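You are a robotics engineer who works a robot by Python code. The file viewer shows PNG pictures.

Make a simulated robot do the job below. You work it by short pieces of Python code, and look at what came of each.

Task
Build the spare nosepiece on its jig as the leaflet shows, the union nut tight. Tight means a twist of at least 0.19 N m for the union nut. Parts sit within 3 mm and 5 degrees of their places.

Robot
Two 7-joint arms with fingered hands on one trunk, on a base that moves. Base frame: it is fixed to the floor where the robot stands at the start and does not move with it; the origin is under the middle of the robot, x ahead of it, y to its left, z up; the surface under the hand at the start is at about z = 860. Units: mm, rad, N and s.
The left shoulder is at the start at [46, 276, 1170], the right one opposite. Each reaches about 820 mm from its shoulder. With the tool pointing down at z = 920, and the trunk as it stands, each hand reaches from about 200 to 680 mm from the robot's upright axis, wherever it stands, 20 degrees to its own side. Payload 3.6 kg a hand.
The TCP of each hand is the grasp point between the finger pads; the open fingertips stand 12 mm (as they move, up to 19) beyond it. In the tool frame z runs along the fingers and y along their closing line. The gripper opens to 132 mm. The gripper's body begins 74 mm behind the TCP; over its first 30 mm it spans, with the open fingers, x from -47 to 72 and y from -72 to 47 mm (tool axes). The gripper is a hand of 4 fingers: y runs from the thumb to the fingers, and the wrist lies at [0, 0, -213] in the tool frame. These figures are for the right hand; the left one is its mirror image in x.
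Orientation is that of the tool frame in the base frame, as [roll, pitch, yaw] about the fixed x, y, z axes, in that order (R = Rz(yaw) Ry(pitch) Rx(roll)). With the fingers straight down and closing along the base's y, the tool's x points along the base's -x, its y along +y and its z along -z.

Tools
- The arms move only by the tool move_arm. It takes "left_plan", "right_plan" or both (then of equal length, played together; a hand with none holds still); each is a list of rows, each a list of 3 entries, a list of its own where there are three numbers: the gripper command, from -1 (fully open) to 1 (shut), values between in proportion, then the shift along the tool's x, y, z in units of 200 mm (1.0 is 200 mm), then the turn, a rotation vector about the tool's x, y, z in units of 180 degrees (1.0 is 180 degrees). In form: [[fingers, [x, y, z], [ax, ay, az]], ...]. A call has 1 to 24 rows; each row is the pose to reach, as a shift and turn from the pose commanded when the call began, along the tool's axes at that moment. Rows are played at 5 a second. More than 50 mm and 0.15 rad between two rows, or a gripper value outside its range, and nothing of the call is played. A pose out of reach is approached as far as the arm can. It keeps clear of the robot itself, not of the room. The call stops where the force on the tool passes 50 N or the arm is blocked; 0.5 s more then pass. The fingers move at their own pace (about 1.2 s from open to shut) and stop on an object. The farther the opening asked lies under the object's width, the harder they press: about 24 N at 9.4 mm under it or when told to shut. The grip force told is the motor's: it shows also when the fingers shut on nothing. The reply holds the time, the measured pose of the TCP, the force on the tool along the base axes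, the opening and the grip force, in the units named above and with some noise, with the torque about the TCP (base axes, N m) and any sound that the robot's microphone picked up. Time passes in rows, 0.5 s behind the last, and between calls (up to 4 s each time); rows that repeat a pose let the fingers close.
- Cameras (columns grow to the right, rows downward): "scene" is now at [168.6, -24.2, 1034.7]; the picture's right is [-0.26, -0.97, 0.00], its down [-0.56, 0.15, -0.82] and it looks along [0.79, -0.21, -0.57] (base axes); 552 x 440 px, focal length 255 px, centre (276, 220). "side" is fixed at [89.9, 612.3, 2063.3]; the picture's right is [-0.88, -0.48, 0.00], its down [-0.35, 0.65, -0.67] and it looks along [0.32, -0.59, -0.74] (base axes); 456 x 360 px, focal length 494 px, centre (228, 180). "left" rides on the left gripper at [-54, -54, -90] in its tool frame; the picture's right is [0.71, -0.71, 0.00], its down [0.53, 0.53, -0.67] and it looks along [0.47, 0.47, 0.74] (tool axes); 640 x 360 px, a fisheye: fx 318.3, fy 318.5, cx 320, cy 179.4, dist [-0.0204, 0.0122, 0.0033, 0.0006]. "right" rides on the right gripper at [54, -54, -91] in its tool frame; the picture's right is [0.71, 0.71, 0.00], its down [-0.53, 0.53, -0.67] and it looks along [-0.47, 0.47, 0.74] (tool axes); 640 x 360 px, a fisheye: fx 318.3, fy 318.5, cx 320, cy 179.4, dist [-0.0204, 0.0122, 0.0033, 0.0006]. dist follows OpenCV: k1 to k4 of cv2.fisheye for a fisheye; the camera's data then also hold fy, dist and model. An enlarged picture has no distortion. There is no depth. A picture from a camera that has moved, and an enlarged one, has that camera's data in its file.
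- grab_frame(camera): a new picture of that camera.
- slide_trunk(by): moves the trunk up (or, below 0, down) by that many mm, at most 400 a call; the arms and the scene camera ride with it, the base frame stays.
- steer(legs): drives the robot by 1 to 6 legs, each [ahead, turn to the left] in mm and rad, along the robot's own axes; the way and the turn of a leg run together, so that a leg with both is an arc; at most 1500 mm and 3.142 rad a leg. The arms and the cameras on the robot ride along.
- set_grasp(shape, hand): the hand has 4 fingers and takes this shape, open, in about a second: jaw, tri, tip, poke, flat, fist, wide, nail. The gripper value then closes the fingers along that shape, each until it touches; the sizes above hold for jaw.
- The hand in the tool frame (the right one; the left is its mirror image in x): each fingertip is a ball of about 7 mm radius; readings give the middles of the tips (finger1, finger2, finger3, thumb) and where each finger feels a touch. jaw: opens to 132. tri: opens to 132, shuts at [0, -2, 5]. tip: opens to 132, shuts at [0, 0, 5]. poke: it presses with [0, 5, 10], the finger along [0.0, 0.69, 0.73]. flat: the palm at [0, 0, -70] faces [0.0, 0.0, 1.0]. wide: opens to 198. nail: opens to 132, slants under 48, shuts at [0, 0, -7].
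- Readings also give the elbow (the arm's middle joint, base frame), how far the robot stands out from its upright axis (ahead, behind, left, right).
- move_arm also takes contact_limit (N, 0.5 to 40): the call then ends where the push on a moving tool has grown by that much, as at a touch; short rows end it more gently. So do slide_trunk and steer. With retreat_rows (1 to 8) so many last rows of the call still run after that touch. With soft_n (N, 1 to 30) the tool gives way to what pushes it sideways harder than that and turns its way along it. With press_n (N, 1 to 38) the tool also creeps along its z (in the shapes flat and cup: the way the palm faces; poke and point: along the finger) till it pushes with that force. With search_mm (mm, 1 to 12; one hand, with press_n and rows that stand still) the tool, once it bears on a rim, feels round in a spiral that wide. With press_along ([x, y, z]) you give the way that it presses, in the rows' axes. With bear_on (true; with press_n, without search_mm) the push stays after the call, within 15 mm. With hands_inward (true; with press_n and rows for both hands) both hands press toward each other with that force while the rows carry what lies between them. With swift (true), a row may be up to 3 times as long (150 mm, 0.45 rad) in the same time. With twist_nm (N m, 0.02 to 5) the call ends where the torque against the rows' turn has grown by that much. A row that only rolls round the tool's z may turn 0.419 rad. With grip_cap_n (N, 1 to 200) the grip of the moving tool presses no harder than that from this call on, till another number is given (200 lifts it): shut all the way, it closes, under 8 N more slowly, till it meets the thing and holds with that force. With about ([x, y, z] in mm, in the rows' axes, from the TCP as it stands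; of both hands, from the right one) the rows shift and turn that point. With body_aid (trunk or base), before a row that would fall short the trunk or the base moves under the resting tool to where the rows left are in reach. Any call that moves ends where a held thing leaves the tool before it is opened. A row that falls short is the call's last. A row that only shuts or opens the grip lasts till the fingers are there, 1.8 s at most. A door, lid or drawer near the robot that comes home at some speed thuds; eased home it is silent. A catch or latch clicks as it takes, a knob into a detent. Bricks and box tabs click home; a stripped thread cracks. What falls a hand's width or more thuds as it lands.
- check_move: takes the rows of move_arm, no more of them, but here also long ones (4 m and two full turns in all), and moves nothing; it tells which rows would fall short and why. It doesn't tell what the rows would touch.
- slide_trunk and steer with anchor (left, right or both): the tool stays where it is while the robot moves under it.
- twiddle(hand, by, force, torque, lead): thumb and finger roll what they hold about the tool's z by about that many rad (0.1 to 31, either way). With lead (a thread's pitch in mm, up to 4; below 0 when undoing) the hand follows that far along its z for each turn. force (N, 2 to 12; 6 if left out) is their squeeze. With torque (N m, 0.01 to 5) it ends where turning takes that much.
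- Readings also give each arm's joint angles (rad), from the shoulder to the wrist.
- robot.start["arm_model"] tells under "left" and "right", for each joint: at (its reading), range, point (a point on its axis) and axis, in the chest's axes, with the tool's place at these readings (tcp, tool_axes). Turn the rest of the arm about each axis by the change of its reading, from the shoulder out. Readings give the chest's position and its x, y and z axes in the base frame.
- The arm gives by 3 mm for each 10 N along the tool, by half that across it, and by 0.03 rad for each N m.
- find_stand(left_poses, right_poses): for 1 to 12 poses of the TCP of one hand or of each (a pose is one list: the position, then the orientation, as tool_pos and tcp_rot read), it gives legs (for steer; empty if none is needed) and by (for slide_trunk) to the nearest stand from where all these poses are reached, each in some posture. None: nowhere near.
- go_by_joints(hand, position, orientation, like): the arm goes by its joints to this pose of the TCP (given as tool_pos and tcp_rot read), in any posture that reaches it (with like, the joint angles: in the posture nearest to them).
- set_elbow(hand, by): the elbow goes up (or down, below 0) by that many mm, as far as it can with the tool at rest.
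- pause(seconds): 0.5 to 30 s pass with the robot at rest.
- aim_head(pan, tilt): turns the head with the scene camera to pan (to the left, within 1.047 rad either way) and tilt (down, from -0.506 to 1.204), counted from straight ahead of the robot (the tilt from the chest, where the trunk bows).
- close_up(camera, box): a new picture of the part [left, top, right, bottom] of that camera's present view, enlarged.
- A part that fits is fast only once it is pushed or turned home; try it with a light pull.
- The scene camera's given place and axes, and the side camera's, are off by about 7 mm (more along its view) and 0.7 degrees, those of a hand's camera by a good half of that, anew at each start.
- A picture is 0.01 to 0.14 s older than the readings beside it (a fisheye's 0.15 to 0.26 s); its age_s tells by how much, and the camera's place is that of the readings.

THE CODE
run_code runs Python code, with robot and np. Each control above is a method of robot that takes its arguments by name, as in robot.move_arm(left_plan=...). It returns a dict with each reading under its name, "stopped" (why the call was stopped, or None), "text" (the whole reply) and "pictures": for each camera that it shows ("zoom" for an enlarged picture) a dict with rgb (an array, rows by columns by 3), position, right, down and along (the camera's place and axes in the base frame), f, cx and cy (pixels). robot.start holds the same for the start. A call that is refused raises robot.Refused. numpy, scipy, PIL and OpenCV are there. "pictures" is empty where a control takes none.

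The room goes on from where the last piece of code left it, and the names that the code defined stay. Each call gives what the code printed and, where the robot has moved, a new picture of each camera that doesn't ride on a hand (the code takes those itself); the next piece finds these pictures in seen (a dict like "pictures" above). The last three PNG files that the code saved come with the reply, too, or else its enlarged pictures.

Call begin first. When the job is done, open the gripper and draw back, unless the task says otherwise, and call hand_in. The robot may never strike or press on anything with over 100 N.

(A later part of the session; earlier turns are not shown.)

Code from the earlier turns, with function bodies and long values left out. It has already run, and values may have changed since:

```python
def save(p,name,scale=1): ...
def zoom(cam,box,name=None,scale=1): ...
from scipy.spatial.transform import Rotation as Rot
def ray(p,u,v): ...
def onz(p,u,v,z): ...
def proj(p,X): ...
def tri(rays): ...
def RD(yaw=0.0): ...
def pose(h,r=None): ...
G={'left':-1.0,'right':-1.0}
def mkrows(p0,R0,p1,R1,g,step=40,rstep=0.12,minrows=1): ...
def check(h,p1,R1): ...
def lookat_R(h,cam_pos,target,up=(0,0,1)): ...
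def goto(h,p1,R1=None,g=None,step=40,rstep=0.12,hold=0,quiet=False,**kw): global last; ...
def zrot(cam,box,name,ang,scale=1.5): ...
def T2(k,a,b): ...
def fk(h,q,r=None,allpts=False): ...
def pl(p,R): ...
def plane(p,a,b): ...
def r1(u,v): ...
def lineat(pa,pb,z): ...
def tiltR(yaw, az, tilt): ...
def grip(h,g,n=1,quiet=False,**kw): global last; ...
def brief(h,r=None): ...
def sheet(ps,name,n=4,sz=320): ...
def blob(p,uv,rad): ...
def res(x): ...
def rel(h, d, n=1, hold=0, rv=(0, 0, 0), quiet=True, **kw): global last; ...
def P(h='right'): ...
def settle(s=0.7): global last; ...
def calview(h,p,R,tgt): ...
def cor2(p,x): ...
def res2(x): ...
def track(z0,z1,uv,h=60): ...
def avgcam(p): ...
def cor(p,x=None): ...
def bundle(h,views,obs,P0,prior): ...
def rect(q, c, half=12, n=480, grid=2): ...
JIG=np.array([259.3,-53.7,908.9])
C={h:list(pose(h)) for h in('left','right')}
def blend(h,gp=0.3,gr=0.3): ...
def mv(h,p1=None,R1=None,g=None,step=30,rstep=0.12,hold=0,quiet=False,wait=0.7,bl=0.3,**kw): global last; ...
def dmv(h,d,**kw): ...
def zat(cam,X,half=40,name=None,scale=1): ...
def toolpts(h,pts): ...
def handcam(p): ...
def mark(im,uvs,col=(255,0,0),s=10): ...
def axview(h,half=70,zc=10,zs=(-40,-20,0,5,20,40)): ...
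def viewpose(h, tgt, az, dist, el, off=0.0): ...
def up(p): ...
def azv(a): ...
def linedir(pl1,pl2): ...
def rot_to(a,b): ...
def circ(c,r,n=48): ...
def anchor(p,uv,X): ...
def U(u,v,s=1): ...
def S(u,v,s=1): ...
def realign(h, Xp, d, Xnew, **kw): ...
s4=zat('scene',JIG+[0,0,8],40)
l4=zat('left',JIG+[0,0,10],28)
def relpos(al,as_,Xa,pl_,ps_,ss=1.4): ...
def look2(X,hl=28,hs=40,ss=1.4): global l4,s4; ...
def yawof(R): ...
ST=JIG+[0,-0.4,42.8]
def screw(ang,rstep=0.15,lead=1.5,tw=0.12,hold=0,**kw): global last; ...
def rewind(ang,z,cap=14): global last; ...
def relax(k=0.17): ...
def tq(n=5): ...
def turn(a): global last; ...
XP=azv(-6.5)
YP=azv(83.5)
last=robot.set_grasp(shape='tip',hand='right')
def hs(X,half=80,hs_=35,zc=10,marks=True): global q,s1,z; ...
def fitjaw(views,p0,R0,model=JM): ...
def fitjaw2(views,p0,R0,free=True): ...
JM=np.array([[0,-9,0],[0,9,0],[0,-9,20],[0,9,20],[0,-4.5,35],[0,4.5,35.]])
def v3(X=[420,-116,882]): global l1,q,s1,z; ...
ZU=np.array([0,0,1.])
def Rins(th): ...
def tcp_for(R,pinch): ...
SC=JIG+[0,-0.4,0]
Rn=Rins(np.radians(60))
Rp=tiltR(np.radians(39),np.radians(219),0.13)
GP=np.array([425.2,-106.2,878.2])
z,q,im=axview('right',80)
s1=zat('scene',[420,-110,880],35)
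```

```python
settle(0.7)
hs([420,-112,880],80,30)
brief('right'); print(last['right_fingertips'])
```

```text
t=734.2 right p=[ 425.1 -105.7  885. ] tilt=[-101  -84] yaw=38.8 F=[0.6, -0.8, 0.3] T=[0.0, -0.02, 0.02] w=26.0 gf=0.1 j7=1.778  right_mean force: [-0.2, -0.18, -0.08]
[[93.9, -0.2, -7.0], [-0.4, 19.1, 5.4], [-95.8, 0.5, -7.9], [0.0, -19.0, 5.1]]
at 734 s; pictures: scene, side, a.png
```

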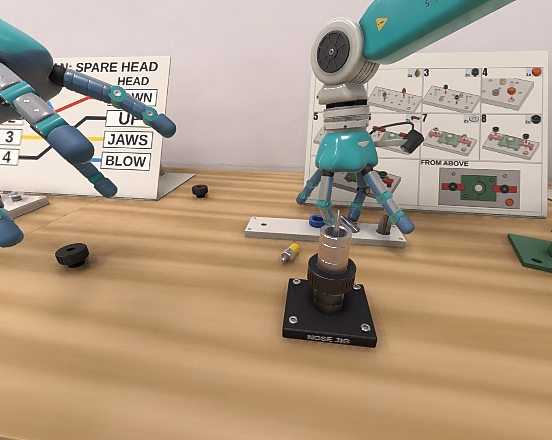

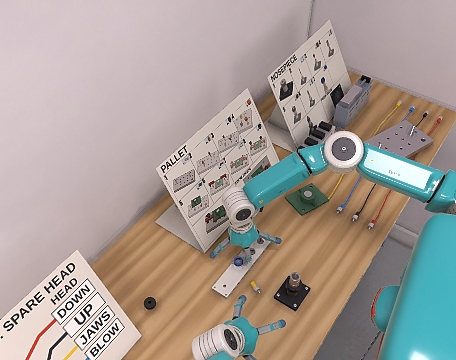

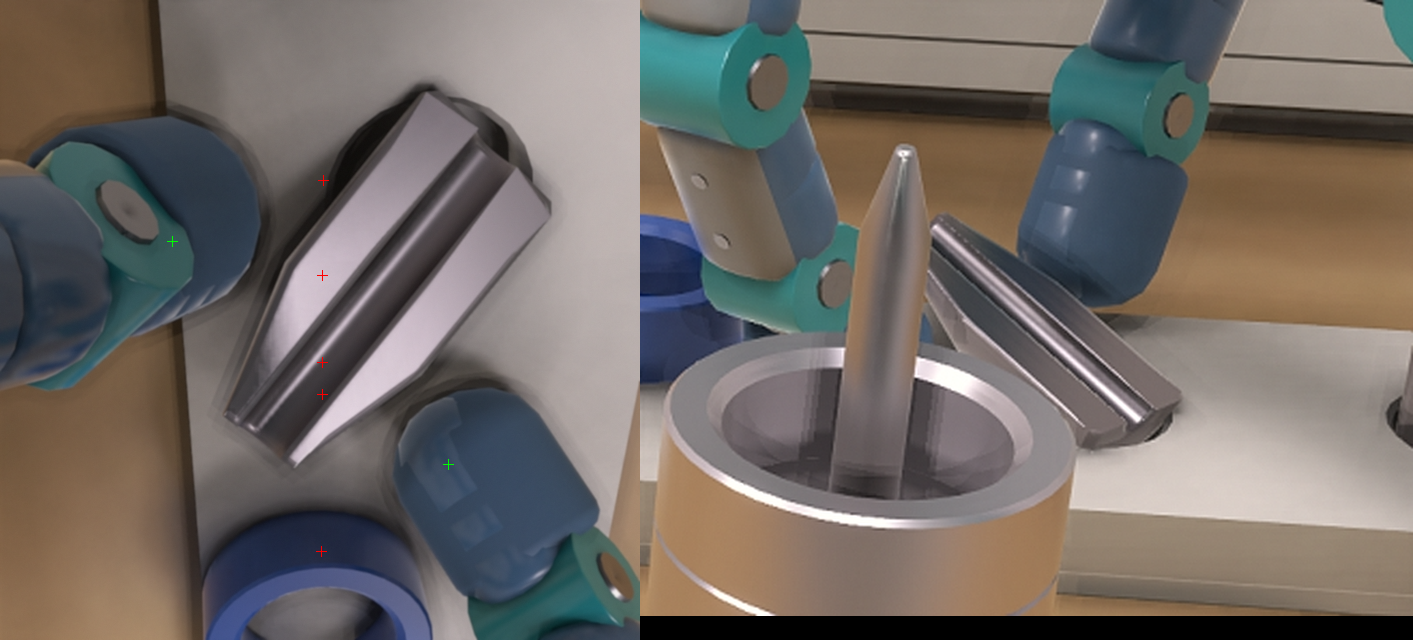

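```python
pts={0:(428,90),1:(552,208),2:(287,262),3:(421,373),4:(225,413),5:(294,468)}
R0=np.stack([[0,0,1],[0,1,0],[-1,0,0]],1).astype(float)
o,Rj=fitjaw([(q,pts)],np.array([25,0,8.]),R0,JM)
for s in (17,20,22,24,25,27): print(s,o+s*Rj[:,2])
p,R=pose('right'); print('world origin',p+R@o,'axis',R@Rj[:,2])
```

```text
jaw origin [23.05 -0.72 15.57] axis [-0.89  0.01 -0.46] back [-0.46  0.02  0.89] lateral [ 0.02  1.   -0.02] rms 0.17
17 [ 7.93 -0.57  7.79]
20 [ 5.26 -0.55  6.42]
22 [ 3.48 -0.53  5.5 ]
24 [ 1.71 -0.51  4.59]
25 [ 0.82 -0.5   4.13]
27 [-0.96 -0.48  3.21]
world origin [ 406.17 -121.88  872.6 ] axis [0.73 0.6  0.34]
at 734 s; pictures: none, as the robot has not moved
```

```python
Rt=C['right'][1]
dmv('right',Rt@np.array([0.5,-1.0,0]))
st=dmv('right',[0,0,-3.0],step=0.5,contact_limit=1.5)
print(last['text'][-900:])
hs([420,-112,880],80,30)
```

```text
t=735.6 right p=[ 425.9 -107.1  885.2] tilt=[-101  -84] yaw=38.8 F=[0.4, 0.1, 0.7] T=[0.01, -0.03, 0.0] w=26.0 gf=0.1 j7=1.775  right_mean force: [0.04, 0.26, -0.25]
t=737.2 right p=[ 425.1 -106.6  883.7] tilt=[-101  -84] yaw=38.8 F=[-0.9, 0.3, 2.3] T=[0.03, 0.0, 0.0] w=25.4 gf=0.1 j7=1.777 stopped in row 5 (right hand): the force on the tool changed by as much as was asked; the commanded pose now l right_touch: [-, [-5.1, 17.8, 13.3], -, -]
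t=737.9 right p=[ 425.2 -106.6  884. ] tilt=[-101  -84] yaw=38.8 F=[-0.8, 0.8, 1.2] T=[0.02, 0.03, -0.02] w=24.8 gf=0.1 j7=1.777  right_mean force: [0.3, 0.29, 1.74] right_touch: [-, [-3.3, 17.3, 13.0], -, -]
]]
left_joint angles: [1.653, 1.295, -1.681, 2.047, -0.831, 0.771, 1.354]
left_elbow: [131.0, 502.7, 1250.6]
right_tool_pos: [425.2, -106.6, 884.0]
right_tcp_rot: [-3.139, -0.132, -2.465]
right_contact_force: [-0.8, 0.8, 1.2]
right_mean force: [0.3, 0.29, 1.74]
right_torque: [0.02, 0.03, -0.02]
right_grip_width: 24.8
right_grasp_force: 0.1
right_shape: tip
right_fingertips: [[93.9, -0.2, -7.0], [-0.4, 19.1, 5.4], [-95.8, 0.5, -7.9], [0.0, -19.0, 5.1]]
right_touch: [-, [-3.3, 17.3, 13.0], -, -]
right_joint angles: [1.716, 0.429, -1.85, 1.091, -1.122, 1.285, 1.777]
right_elbow: [256.7, -280.1, 1203.1]
trunk travel left (down, up): [-427.0, 249.0]
robot x, y, heading: [-105.9, -12.6, 0.018]
stands out: [617.0, 259.0, 582.0, 355.0]
chest position: [-100.0, -10.5, 1149.3]
chest axes: [[0.9994, 0.0179, -0.0289], [-0.0179, 0.9998, -0.0001], [0.0289, 0.0006, 0.9996]]
head pan, tilt: [0.0, 0.449]
at 738 s; pictures: scene, side, a.png
```

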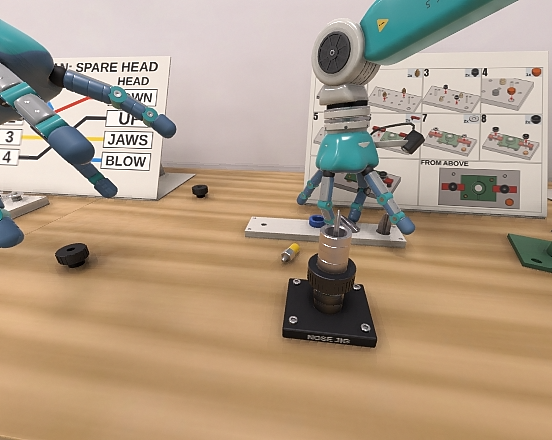

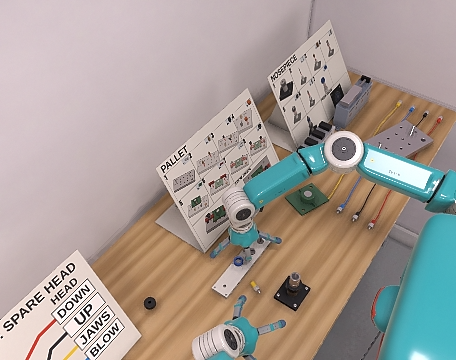

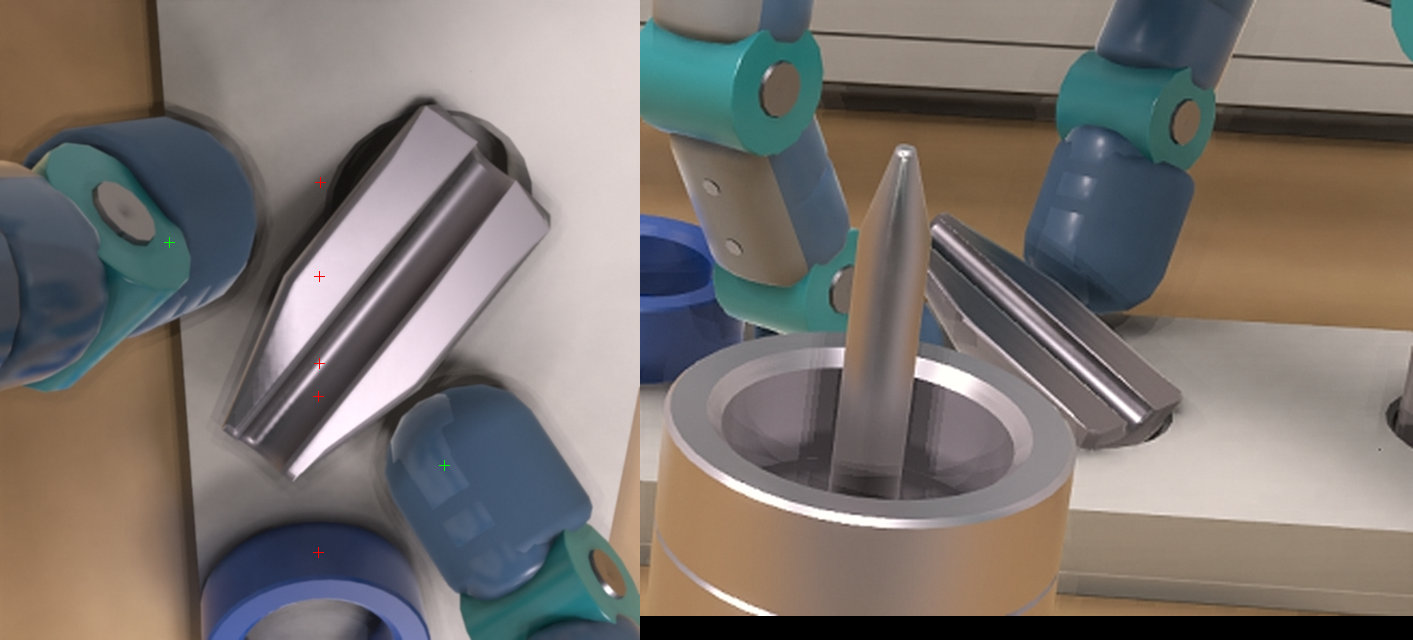

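```python
pts={0:(426,103),1:(550,221),2:(285,275),3:(420,386),4:(221,428),5:(290,481)}
o,Rj=fitjaw([(q,pts)],np.array([25,0,8.]),R0,JM)
for s in (17,20,22,24,25,27): print(s,o+s*Rj[:,2])
print(C['right'][0])
```

```text
jaw origin [22.72 -0.31 14.29] axis [-0.89  0.01 -0.46] back [-0.46  0.02  0.89] lateral [ 0.01  1.   -0.01] rms 0.14
17 [ 7.62 -0.19  6.48]
20 [ 4.96 -0.17  5.1 ]
22 [ 3.18 -0.16  4.18]
24 [ 1.41 -0.14  3.27]
25 [ 0.52 -0.14  2.81]
27 [-1.26 -0.12  1.89]
[ 425.2 -106.6  884. ]
at 738 s; pictures: none, as the robot has not moved
```

```python
Rt=C['right'][1]
dmv('right',Rt@np.array([0,-0.5,0])+np.array([0,0,0.2]),wait=0.5,bl=0)
mv('right',g=1,grip_cap_n=6,hold=4,wait=0.5,bl=0)
print(last['right_fingertips'],last['right_touch'] if 'right_touch' in last else None)
w=last['right_grip_width']
if 11<w<18:
    dmv('right',[0,0,4],step=2,wait=0.5,bl=0)
    print(last['right_fingertips'])
    if 11<last['right_grip_width']<18:
        dmv('right',[0,0,21],step=5,wait=0.6,bl=0)
hs([420,-112,895],80,30)
```

```text
t=738.9 right p=[ 426.  -107.   884.3] tilt=[-101  -82] yaw=38.8 F=[0.7, 0.7, 2.7] T=[0.08, 0.0, -0.01] w=24.8 gf=0.1 j7=1.777  right_mean force: [0.33, 0.57, 2.58] right_touch: [-, [-3.9, 17.4, 13.3], -, -]
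t=741.5 right p=[ 424.7 -107.1  884.4] tilt=[-101  -84] yaw=38.8 F=[-0.6, -0.2, 1.3] T=[0.01, -0.01, 0.0] w=13.3 gf=3.1 j7=1.775  right_mean force: [0.31, -0.27, 1.92] right_touch: [-, [1.2, 8.5, 5.2], -, [-0.1, -9.6, 7.0]]
[[86.9, -0.2, -1.5], [-0.2, 13.2, 5.0], [-86.8, -0.2, -1.1], [-0.1, -11.3, 4.7]] [None, [1.2, 8.5, 5.2], None, [-0.1, -9.6, 7.0]]
t=742.7 right p=[ 426.4 -107.9  888. ] tilt=[-101  -84] yaw=38.8 F=[0.2, 0.1, 0.3] T=[0.02, -0.02, 0.0] w=13.2 gf=3.3 j7=1.777  right_mean force: [-0.09, 0.25, -0.11] right_touch: [-, [2.2, 8.2, 3.6], -, [1.6, -7.7, 3.8]]
[[85.5, 0.6, -2.0], [-0.2, 13.2, 5.0], [-86.8, -0.2, -1.1], [0.7, -13.2, 4.3]]
t=744.8 right p=[ 426.3 -107.7  908. ] tilt=[-101  -84] yaw=38.8 F=[-0.5, -0.5, -0.4] T=[-0.03, -0.02, 0.01] w=12.1 gf=3.1 j7=1.777  right_mean force: [-0.05, -0.3, -0.12] right_touch: [-, [1.0, 7.8, 4.8], -, [1.4, -7.4, 3.7]]
at 745 s; pictures: scene, side, a.png
```

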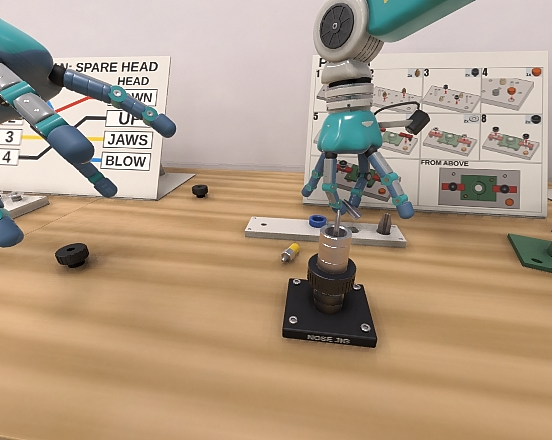

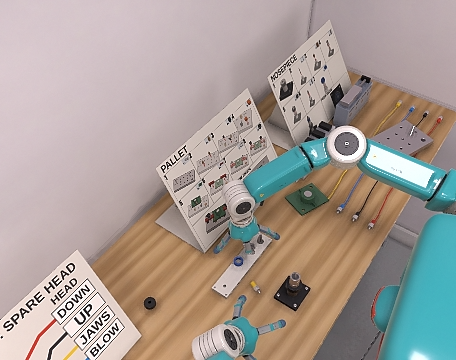

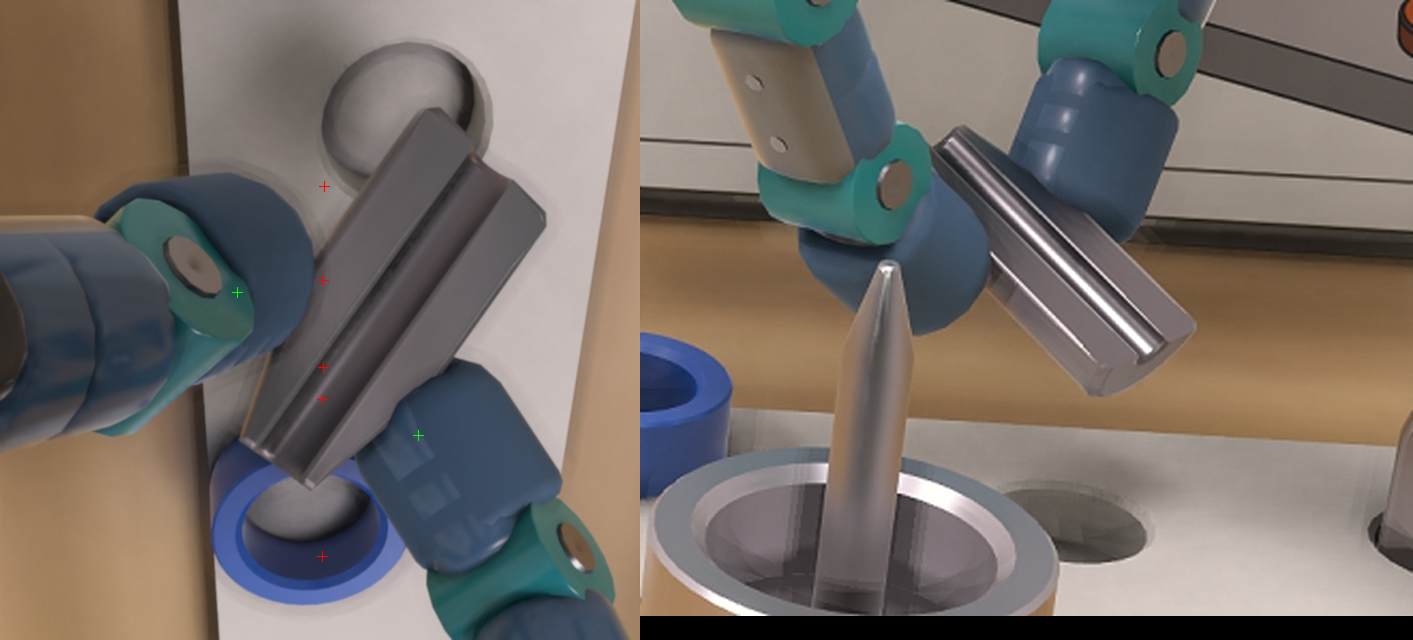

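```python
pts={0:(432,108),1:(546,218),4:(241,441),5:(310,488)}
o,Rj=fitjaw([(q,pts)],np.array([22,0,15.]),R0,JM)
for s in (22,24,25): print(s,o+s*Rj[:,2])
th=np.arccos(-Rj[2,2]); print('theta',np.degrees(th))
assert 35<np.degrees(th)<66
p=C['right'][0]
mv('right',[p[0]-20,p[1]+5,1020],Rins(0)@Rot.from_rotvec([0,0,0.4]).as_matrix(),step=20,rstep=0.10,wait=0,quiet=True)
Ri=Rins(th)
mv('right',tcp_for(Ri,SC+3.5*YP+[0,0,125]),Ri,step=20,rstep=0.10,wait=0,quiet=True)
mv('right',tcp_for(Ri,SC+3.5*YP+[0,0,97]),Ri,step=8)
look2(JIG+[0,0,72],40,55)
z,q,im=axview('right',80); save(im,'b.png')
```

```text
jaw origin [22.3   0.11 15.93] axis [-0.86  0.04 -0.51] back [-0.51 -0.11  0.85] lateral [-0.02  0.99  0.11] rms 0.16
22 [3.39 0.99 4.73]
24 [1.67 1.07 3.71]
25 [0.81 1.11 3.2 ]
theta 59.40645055845869
t=751.1 right p=[ 258.7  -55.7 1009.1] tilt=[100 855] yaw=83.4 F=[0.1, 0.5, -0.8] T=[-0.02, 0.02, 0.0] w=12.8 gf=2.9 j7=1.41  right_mean force: [-0.1, -0.19, -0.58] right_touch: [-, [2.4, 7.2, 4.0], -, [2.3, -8.3, 3.9]]
at 751 s; pictures: scene, side, a.png, b.png
```

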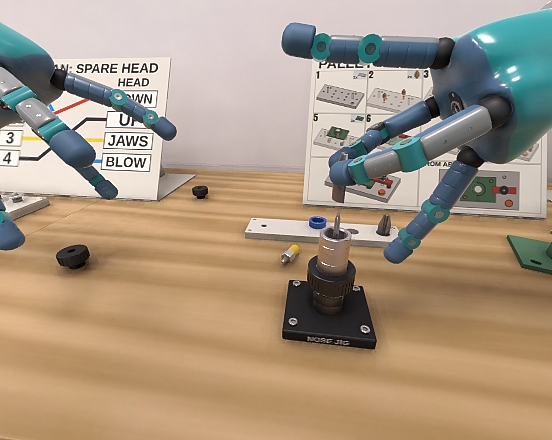

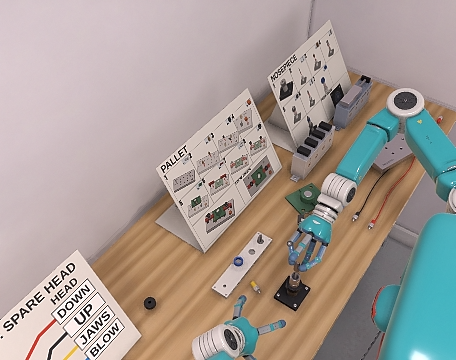

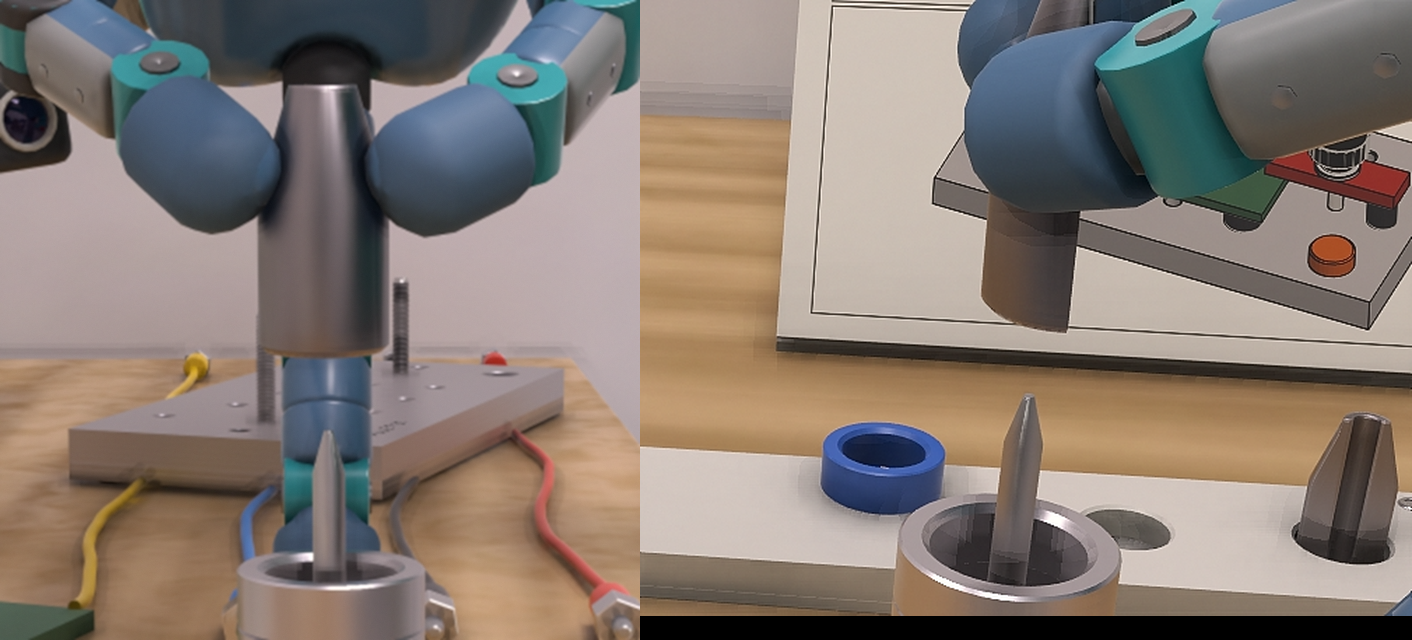

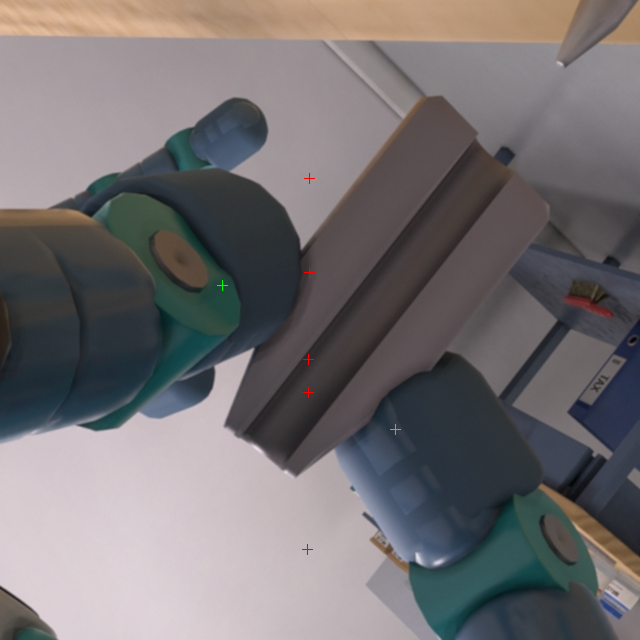

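```python
pts={0:(430,96),1:(551,207),4:(225,428),5:(296,476)}
o,Rj=fitjaw([(q,pts)],o,Rj,JM)
p,R=pose('right'); Rw=R@Rj; ow=p+R@o
print('jaw bottom rel SC (XP,YP,Z)',[(ow-SC)@v for v in (XP,YP,ZU)],'axis',Rw[:,2],'back az',np.degrees(np.arctan2(Rw[1,0],Rw[0,0])))
Rdes=np.stack([YP,-XP,ZU],1)
D=Rdes@Rw.T; print('corr deg',np.degrees(Rot.from_matrix(D).as_rotvec()))
pc,Rc=C['right']; oc=pc+Rc@o
tgt=oc-0.8*XP+3.6*YP
mv('right',tgt+D@(pc-oc),D@Rc,step=3,rstep=0.03,wait=0,quiet=True)
dmv('right',[0,0,-14],step=4)
look2(JIG+[0,0,62],40,55)
z,q,im=axview('right',90); save(im,'b.png')
```

```text
jaw origin [24.42 -0.72 12.77] axis [-0.91  0.05 -0.42] back [-0.42 -0.1   0.9 ] lateral [0.   0.99 0.11] rms 0.19
jaw bottom rel SC (XP,YP,Z) [np.float64(0.3397488129785049), np.float64(-3.0899913941123742), np.float64(72.6813875262759)] axis [-0.04  0.1   0.99] back az 77.81654928563572
corr deg [5.92 2.47 5.52]
t=754.4 right p=[259.4 -55.7 994.8] tilt=[-13 910] yaw=89.5 F=[0.3, -0.5, -0.9] T=[-0.02, 0.02, 0.03] w=9.9 gf=3.4 j7=0.812  right_mean force: [-0.13, 0.09, -0.43] right_touch: [-, [2.1, 7.5, 4.8], -, [2.9, -6.7, 4.1]]
at 754 s; pictures: scene, side, a.png, b.png
```

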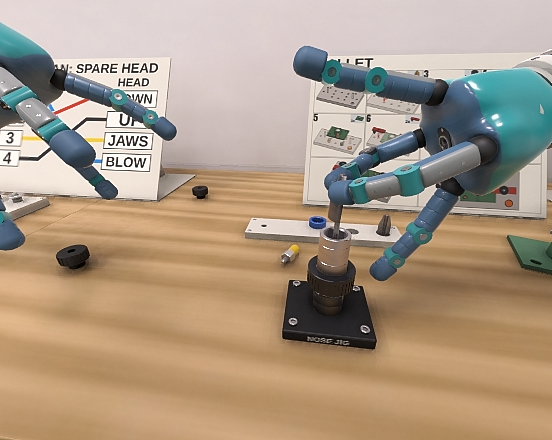

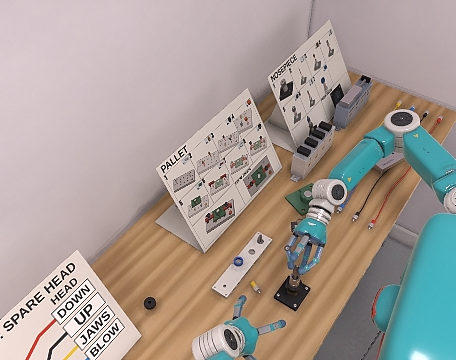

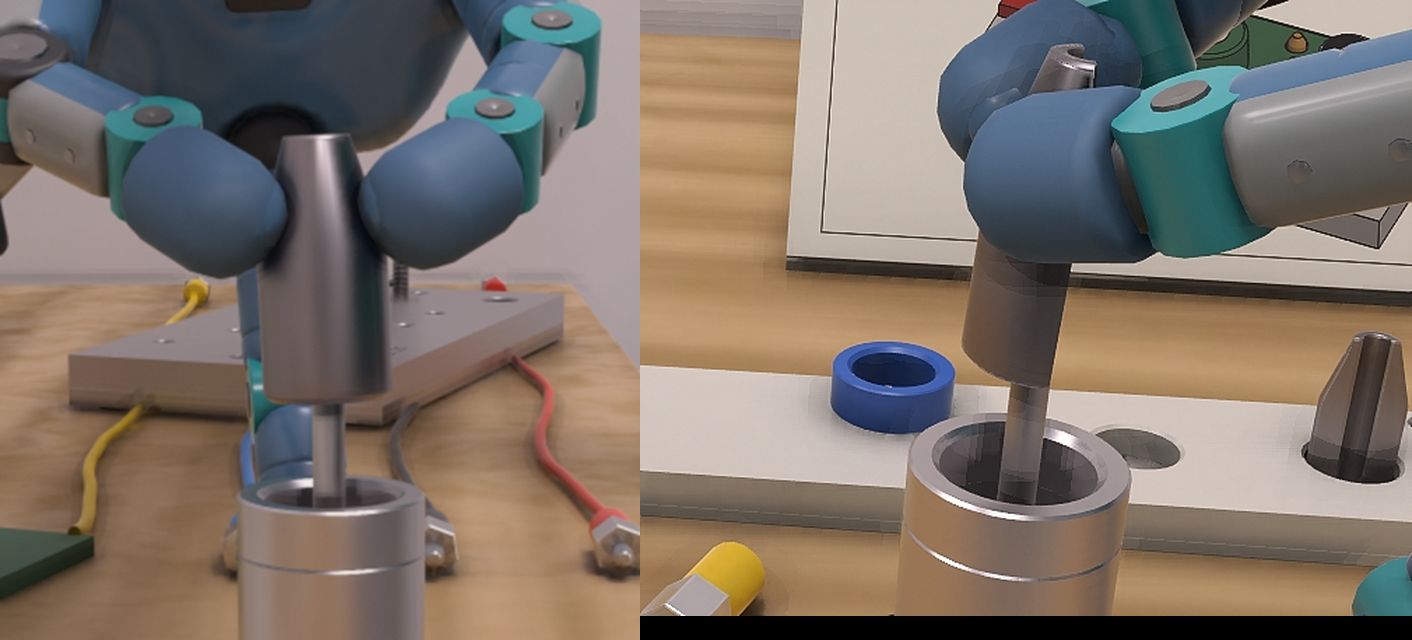

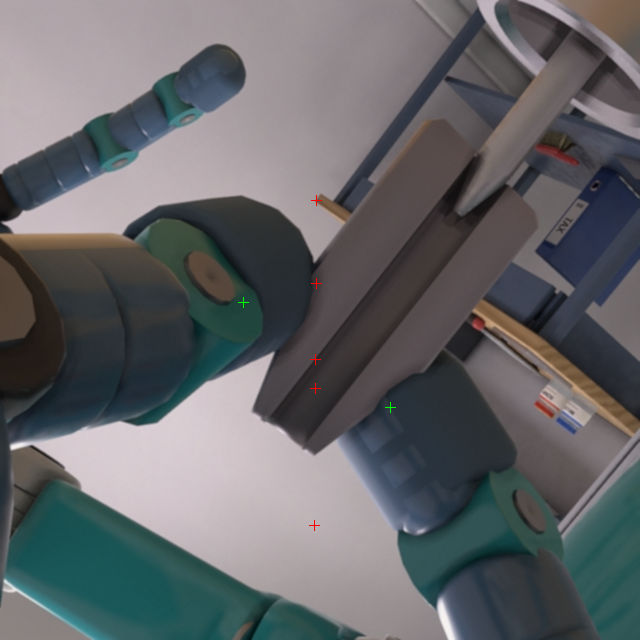

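```python
qs=anchor(s4,S(1020-640,466,1.4),ST); ql=anchor(l4,U(332,497),ST)
qh=cor(z)
ph={0:(433,119),1:(537,215),4:(253,411),5:(314,453)}
# scene: near corners are +y (toward the robot)
ps={1:S(1049-640,387,1.4),5:S(1094-640,68,1.4),4:S(1083-640,44,1.4)}
pl={0:U(263,391),1:U(389,389),4:U(282,135),5:U(349,135)}
o2,Rw=fitjaw([(qs,ps),(ql,pl)],SC+[0,0,57],Rdes,JM)
print([(o2-SC)@v for v in (XP,YP,ZU)],np.degrees(Rot.from_matrix(Rdes@Rw.T).as_rotvec()))
o3,Rw3=fitjaw([(qh,ph)],SC+[0,0,57],Rdes,JM)
print([(o3-SC)@v for v in (XP,YP,ZU)],np.degrees(Rot.from_matrix(Rdes@Rw3.T).as_rotvec()))
qh2=anchor(qh,(461,213),SC+[0,-0.3,61])
o4,Rw4=fitjaw([(qs,ps),(ql,pl),(qh2,ph)],SC+[0,0,57],Rdes,JM)
print([(o4-SC)@v for v in (XP,YP,ZU)],np.degrees(Rot.from_matrix(Rdes@Rw4.T).as_rotvec()))
p,R=pose('right'); print('low finger',[(p+R@np.array(last['right_fingertips'][0])-SC)@v for v in (XP,YP,ZU)])
```

```text
jaw origin [260.06 -55.29 966.42] axis [ 0.03 -0.04  1.  ] back [0.11 0.99 0.04] lateral [-0.99  0.11  0.04] rms 0.23
[np.float64(0.8854742447009729), np.float64(-1.0961601207791625), np.float64(57.52495370252382)] [-2.51 -1.9  -0.13]
jaw origin [258.78 -54.23 965.98] axis [-0.  0.  1.] back [0.13 0.99 0.  ] lateral [-0.99  0.13 -0.  ] rms 0.21
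[np.float64(-0.49867140587710784), np.float64(-0.19004196349919217), np.float64(57.078655199223704)] [0.01 0.19 1.18]
jaw origin [260.41 -55.82 965.73] axis [ 0.02 -0.03  1.  ] back [0.15 0.99 0.02] lateral [-0.99  0.14  0.03] rms 0.68
[np.float64(1.2943756218069813), np.float64(-1.5799667910760256), np.float64(56.829955488109135)] [-1.57 -1.32  1.83]
low finger [np.float64(-0.35985010558432234), np.float64(-39.149501961994865), np.float64(9.071542579893048)]
at 754 s; pictures: none, as the robot has not moved
```

```python
p,R=pose('right'); pc,Rc=C['right']
oc=o2+(pc-p)
D=Rot.from_rotvec(np.radians([-2.2,-1.9,0.3])).as_matrix()
tgt=oc-0.9*XP+1.2*YP
mv('right',tgt+D@(pc-oc),D@Rc,step=3,rstep=0.03,wait=0,quiet=True)
dmv('right',[0,0,-12.5],step=4,contact_limit=2.5,bl=0)
look2(JIG+[0,0,55],34,46)
z,q,im=axview('right',100); save(im,'b.png')
```

```text
t=756.9 right p=[258.3 -53.3 980.2] tilt=[ -9 893] yaw=90.0 F=[0.4, 0.2, 0.1] T=[0.02, 0.0, 0.0] w=9.4 gf=2.7 j7=0.853  right_mean force: [-0.06, 0.29, 0.07] right_touch: [-, [2.5, 5.8, 3.9], -, [2.0, -6.7, 3.7]]
at 757 s; pictures: scene, side, a.png, b.png
```

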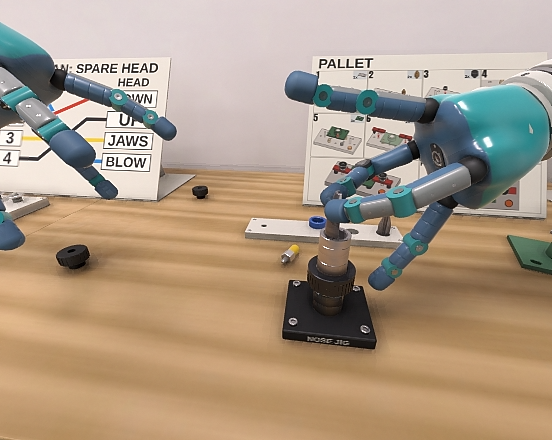

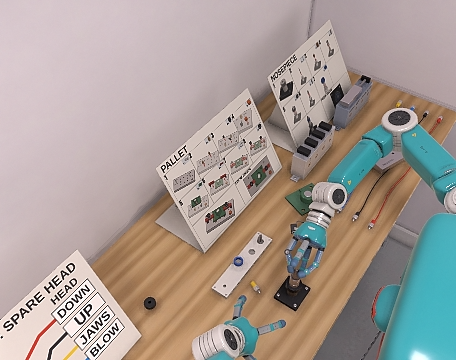

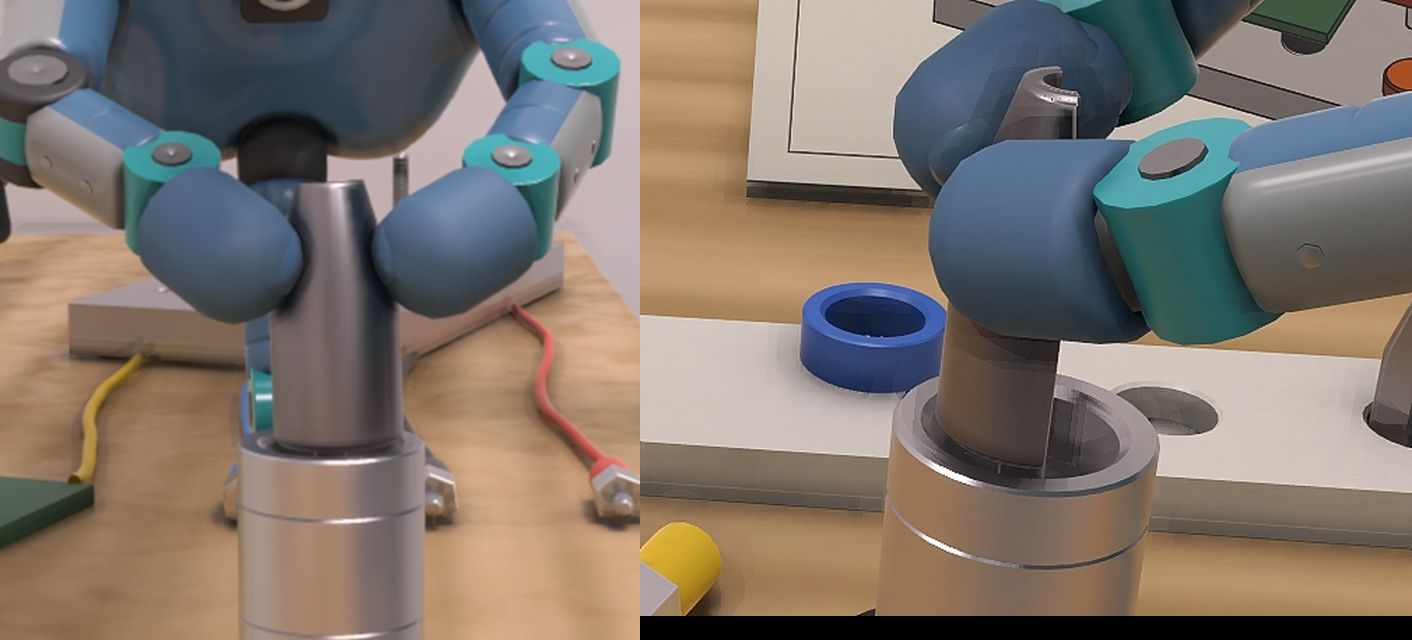

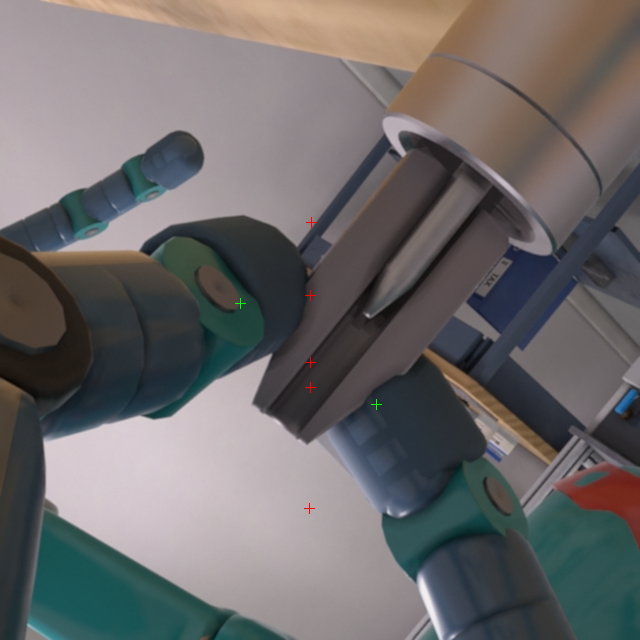

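```python
dmv('right',1.0*XP+0.5*YP,wait=0,quiet=True)
dmv('right',[0,0,-10],step=1.5,contact_limit=2.0,bl=0)
look2(JIG+[0,0,52],34,46)
z,q,im=axview('right',100); save(im,'b.png')
```

```text
t=760.1 right p=[259.4 -52.6 972.6] tilt=[ -7 893] yaw=89.9 F=[0.1, -1.1, 0.9] T=[-0.05, 0.02, 0.01] w=10.0 gf=2.7 j7=0.834  right_mean force: [-0.08, 0.03, 1.68] right_touch: [-, [1.5, 7.1, 4.3], -, [1.7, -8.2, 4.8]]
at 760 s; pictures: scene, side, a.png, b.png
```

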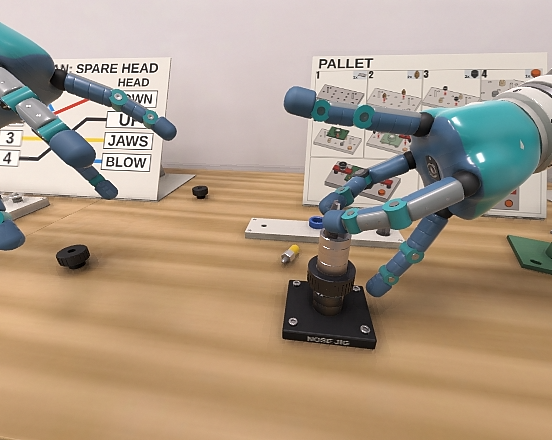

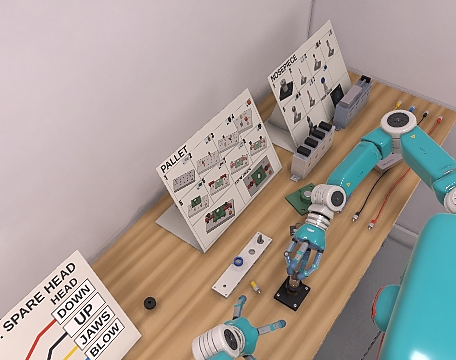

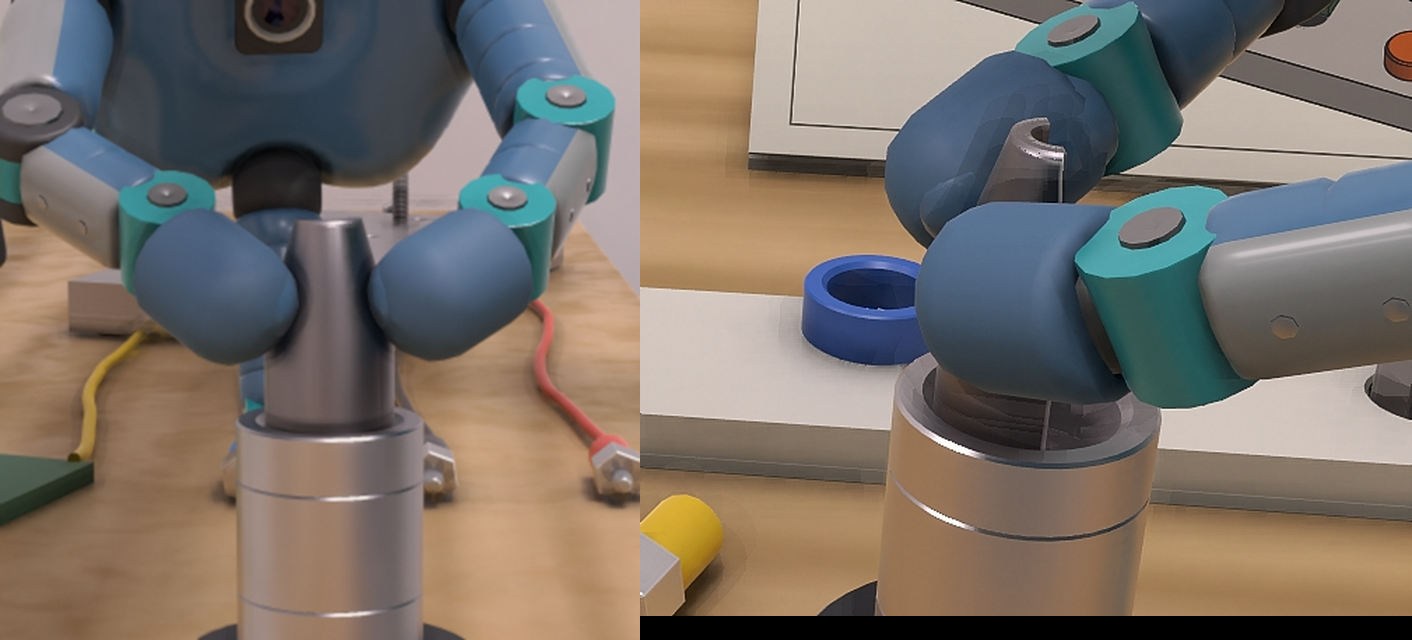

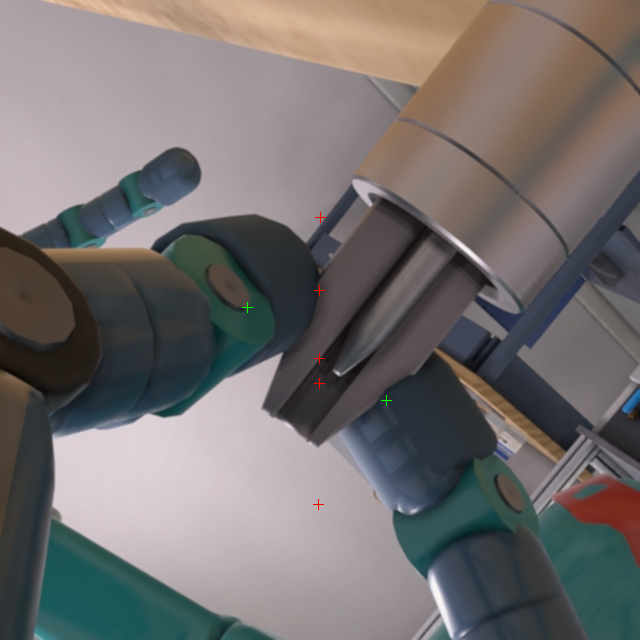

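```python
mv('right',g=0.55,hold=3,bl=0)
print(last['right_fingertips'])
look2(JIG+[0,0,52],34,46)
z,q,im=axview('right',100); save(im,'b.png')
```

```text
t=762.8 right p=[259.4 -52.6 972.3] tilt=[ -6 893] yaw=89.8 F=[0.1, -0.8, 0.4] T=[-0.02, 0.01, 0.02] w=29.2 gf=0.1 j7=0.834  right_mean force: [0.21, 0.12, 0.15]
[[95.3, -0.1, -8.5], [0.2, 21.0, 4.7], [-94.2, -0.5, -7.7], [0.5, -21.1, 4.6]]
at 763 s; pictures: scene, side, a.png, b.png
```

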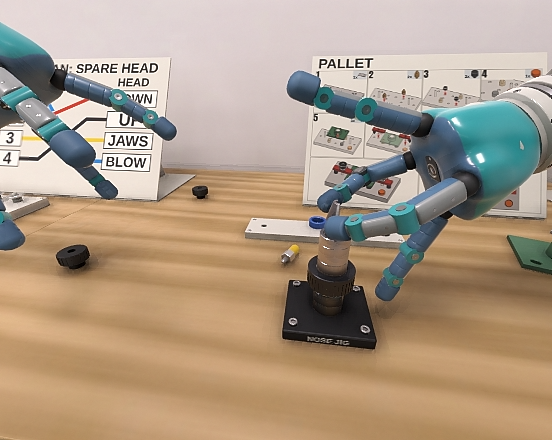

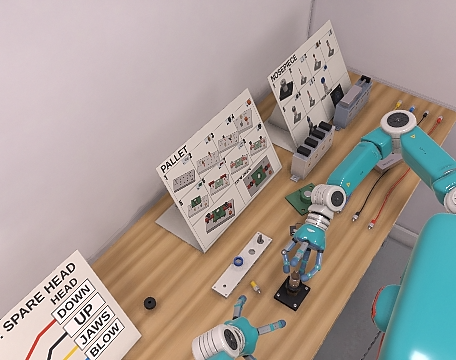

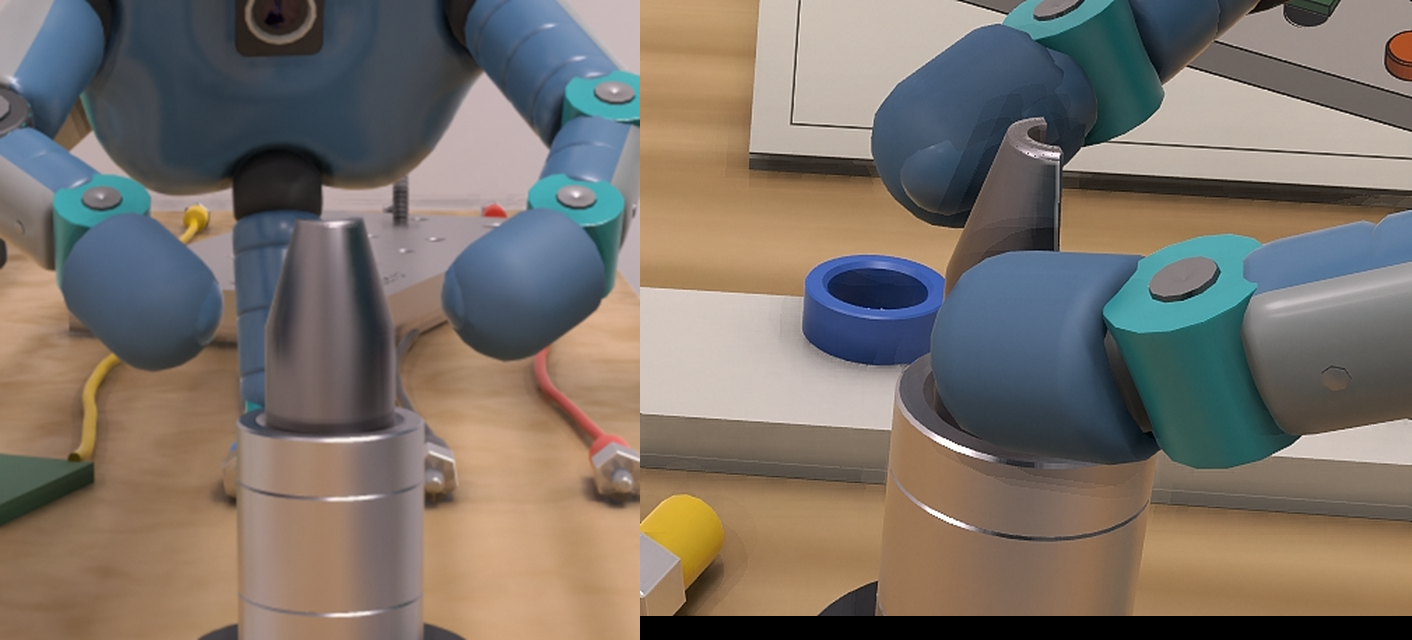

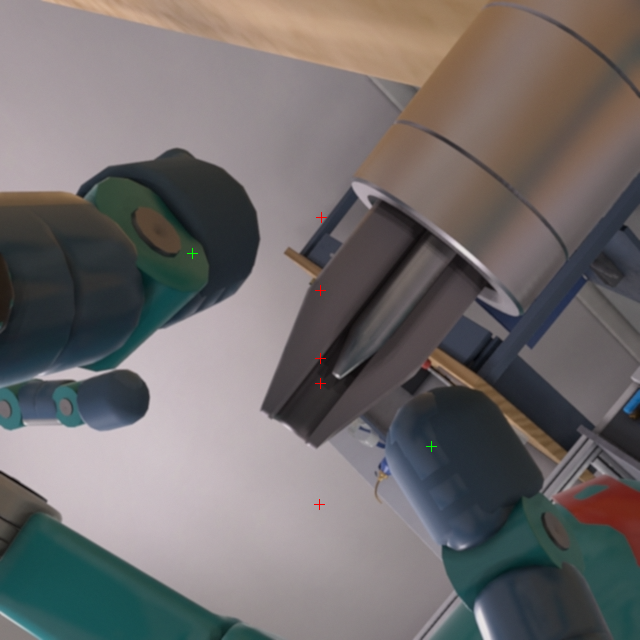

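```python
Rt=C['right'][1]
dmv('right',-Rt[:,2]*45+np.array([0,0,8]),step=8,wait=0,quiet=True)
dmv('right',[0,0,50],step=20,wait=0,quiet=True)
mv('right',[275,-95,1050],RD(np.radians(83.5)),step=20,rstep=0.12)
look2(JIG+[0,0,52],34,46)
z=zat('right',JIG+[0,0,52],60); save(z,'b.png')
```

```text
t=768.7 right p=[ 276.4  -94.8 1049.8] tilt=[-3  0] yaw=83.6 F=[-0.2, 0.2, 0.6] T=[-0.02, -0.03, 0.0] w=29.2 gf=0.0 j7=1.557  right_mean force: [-0.17, -0.11, 0.22]
at 769 s; pictures: scene, side, a.png, b.png
```

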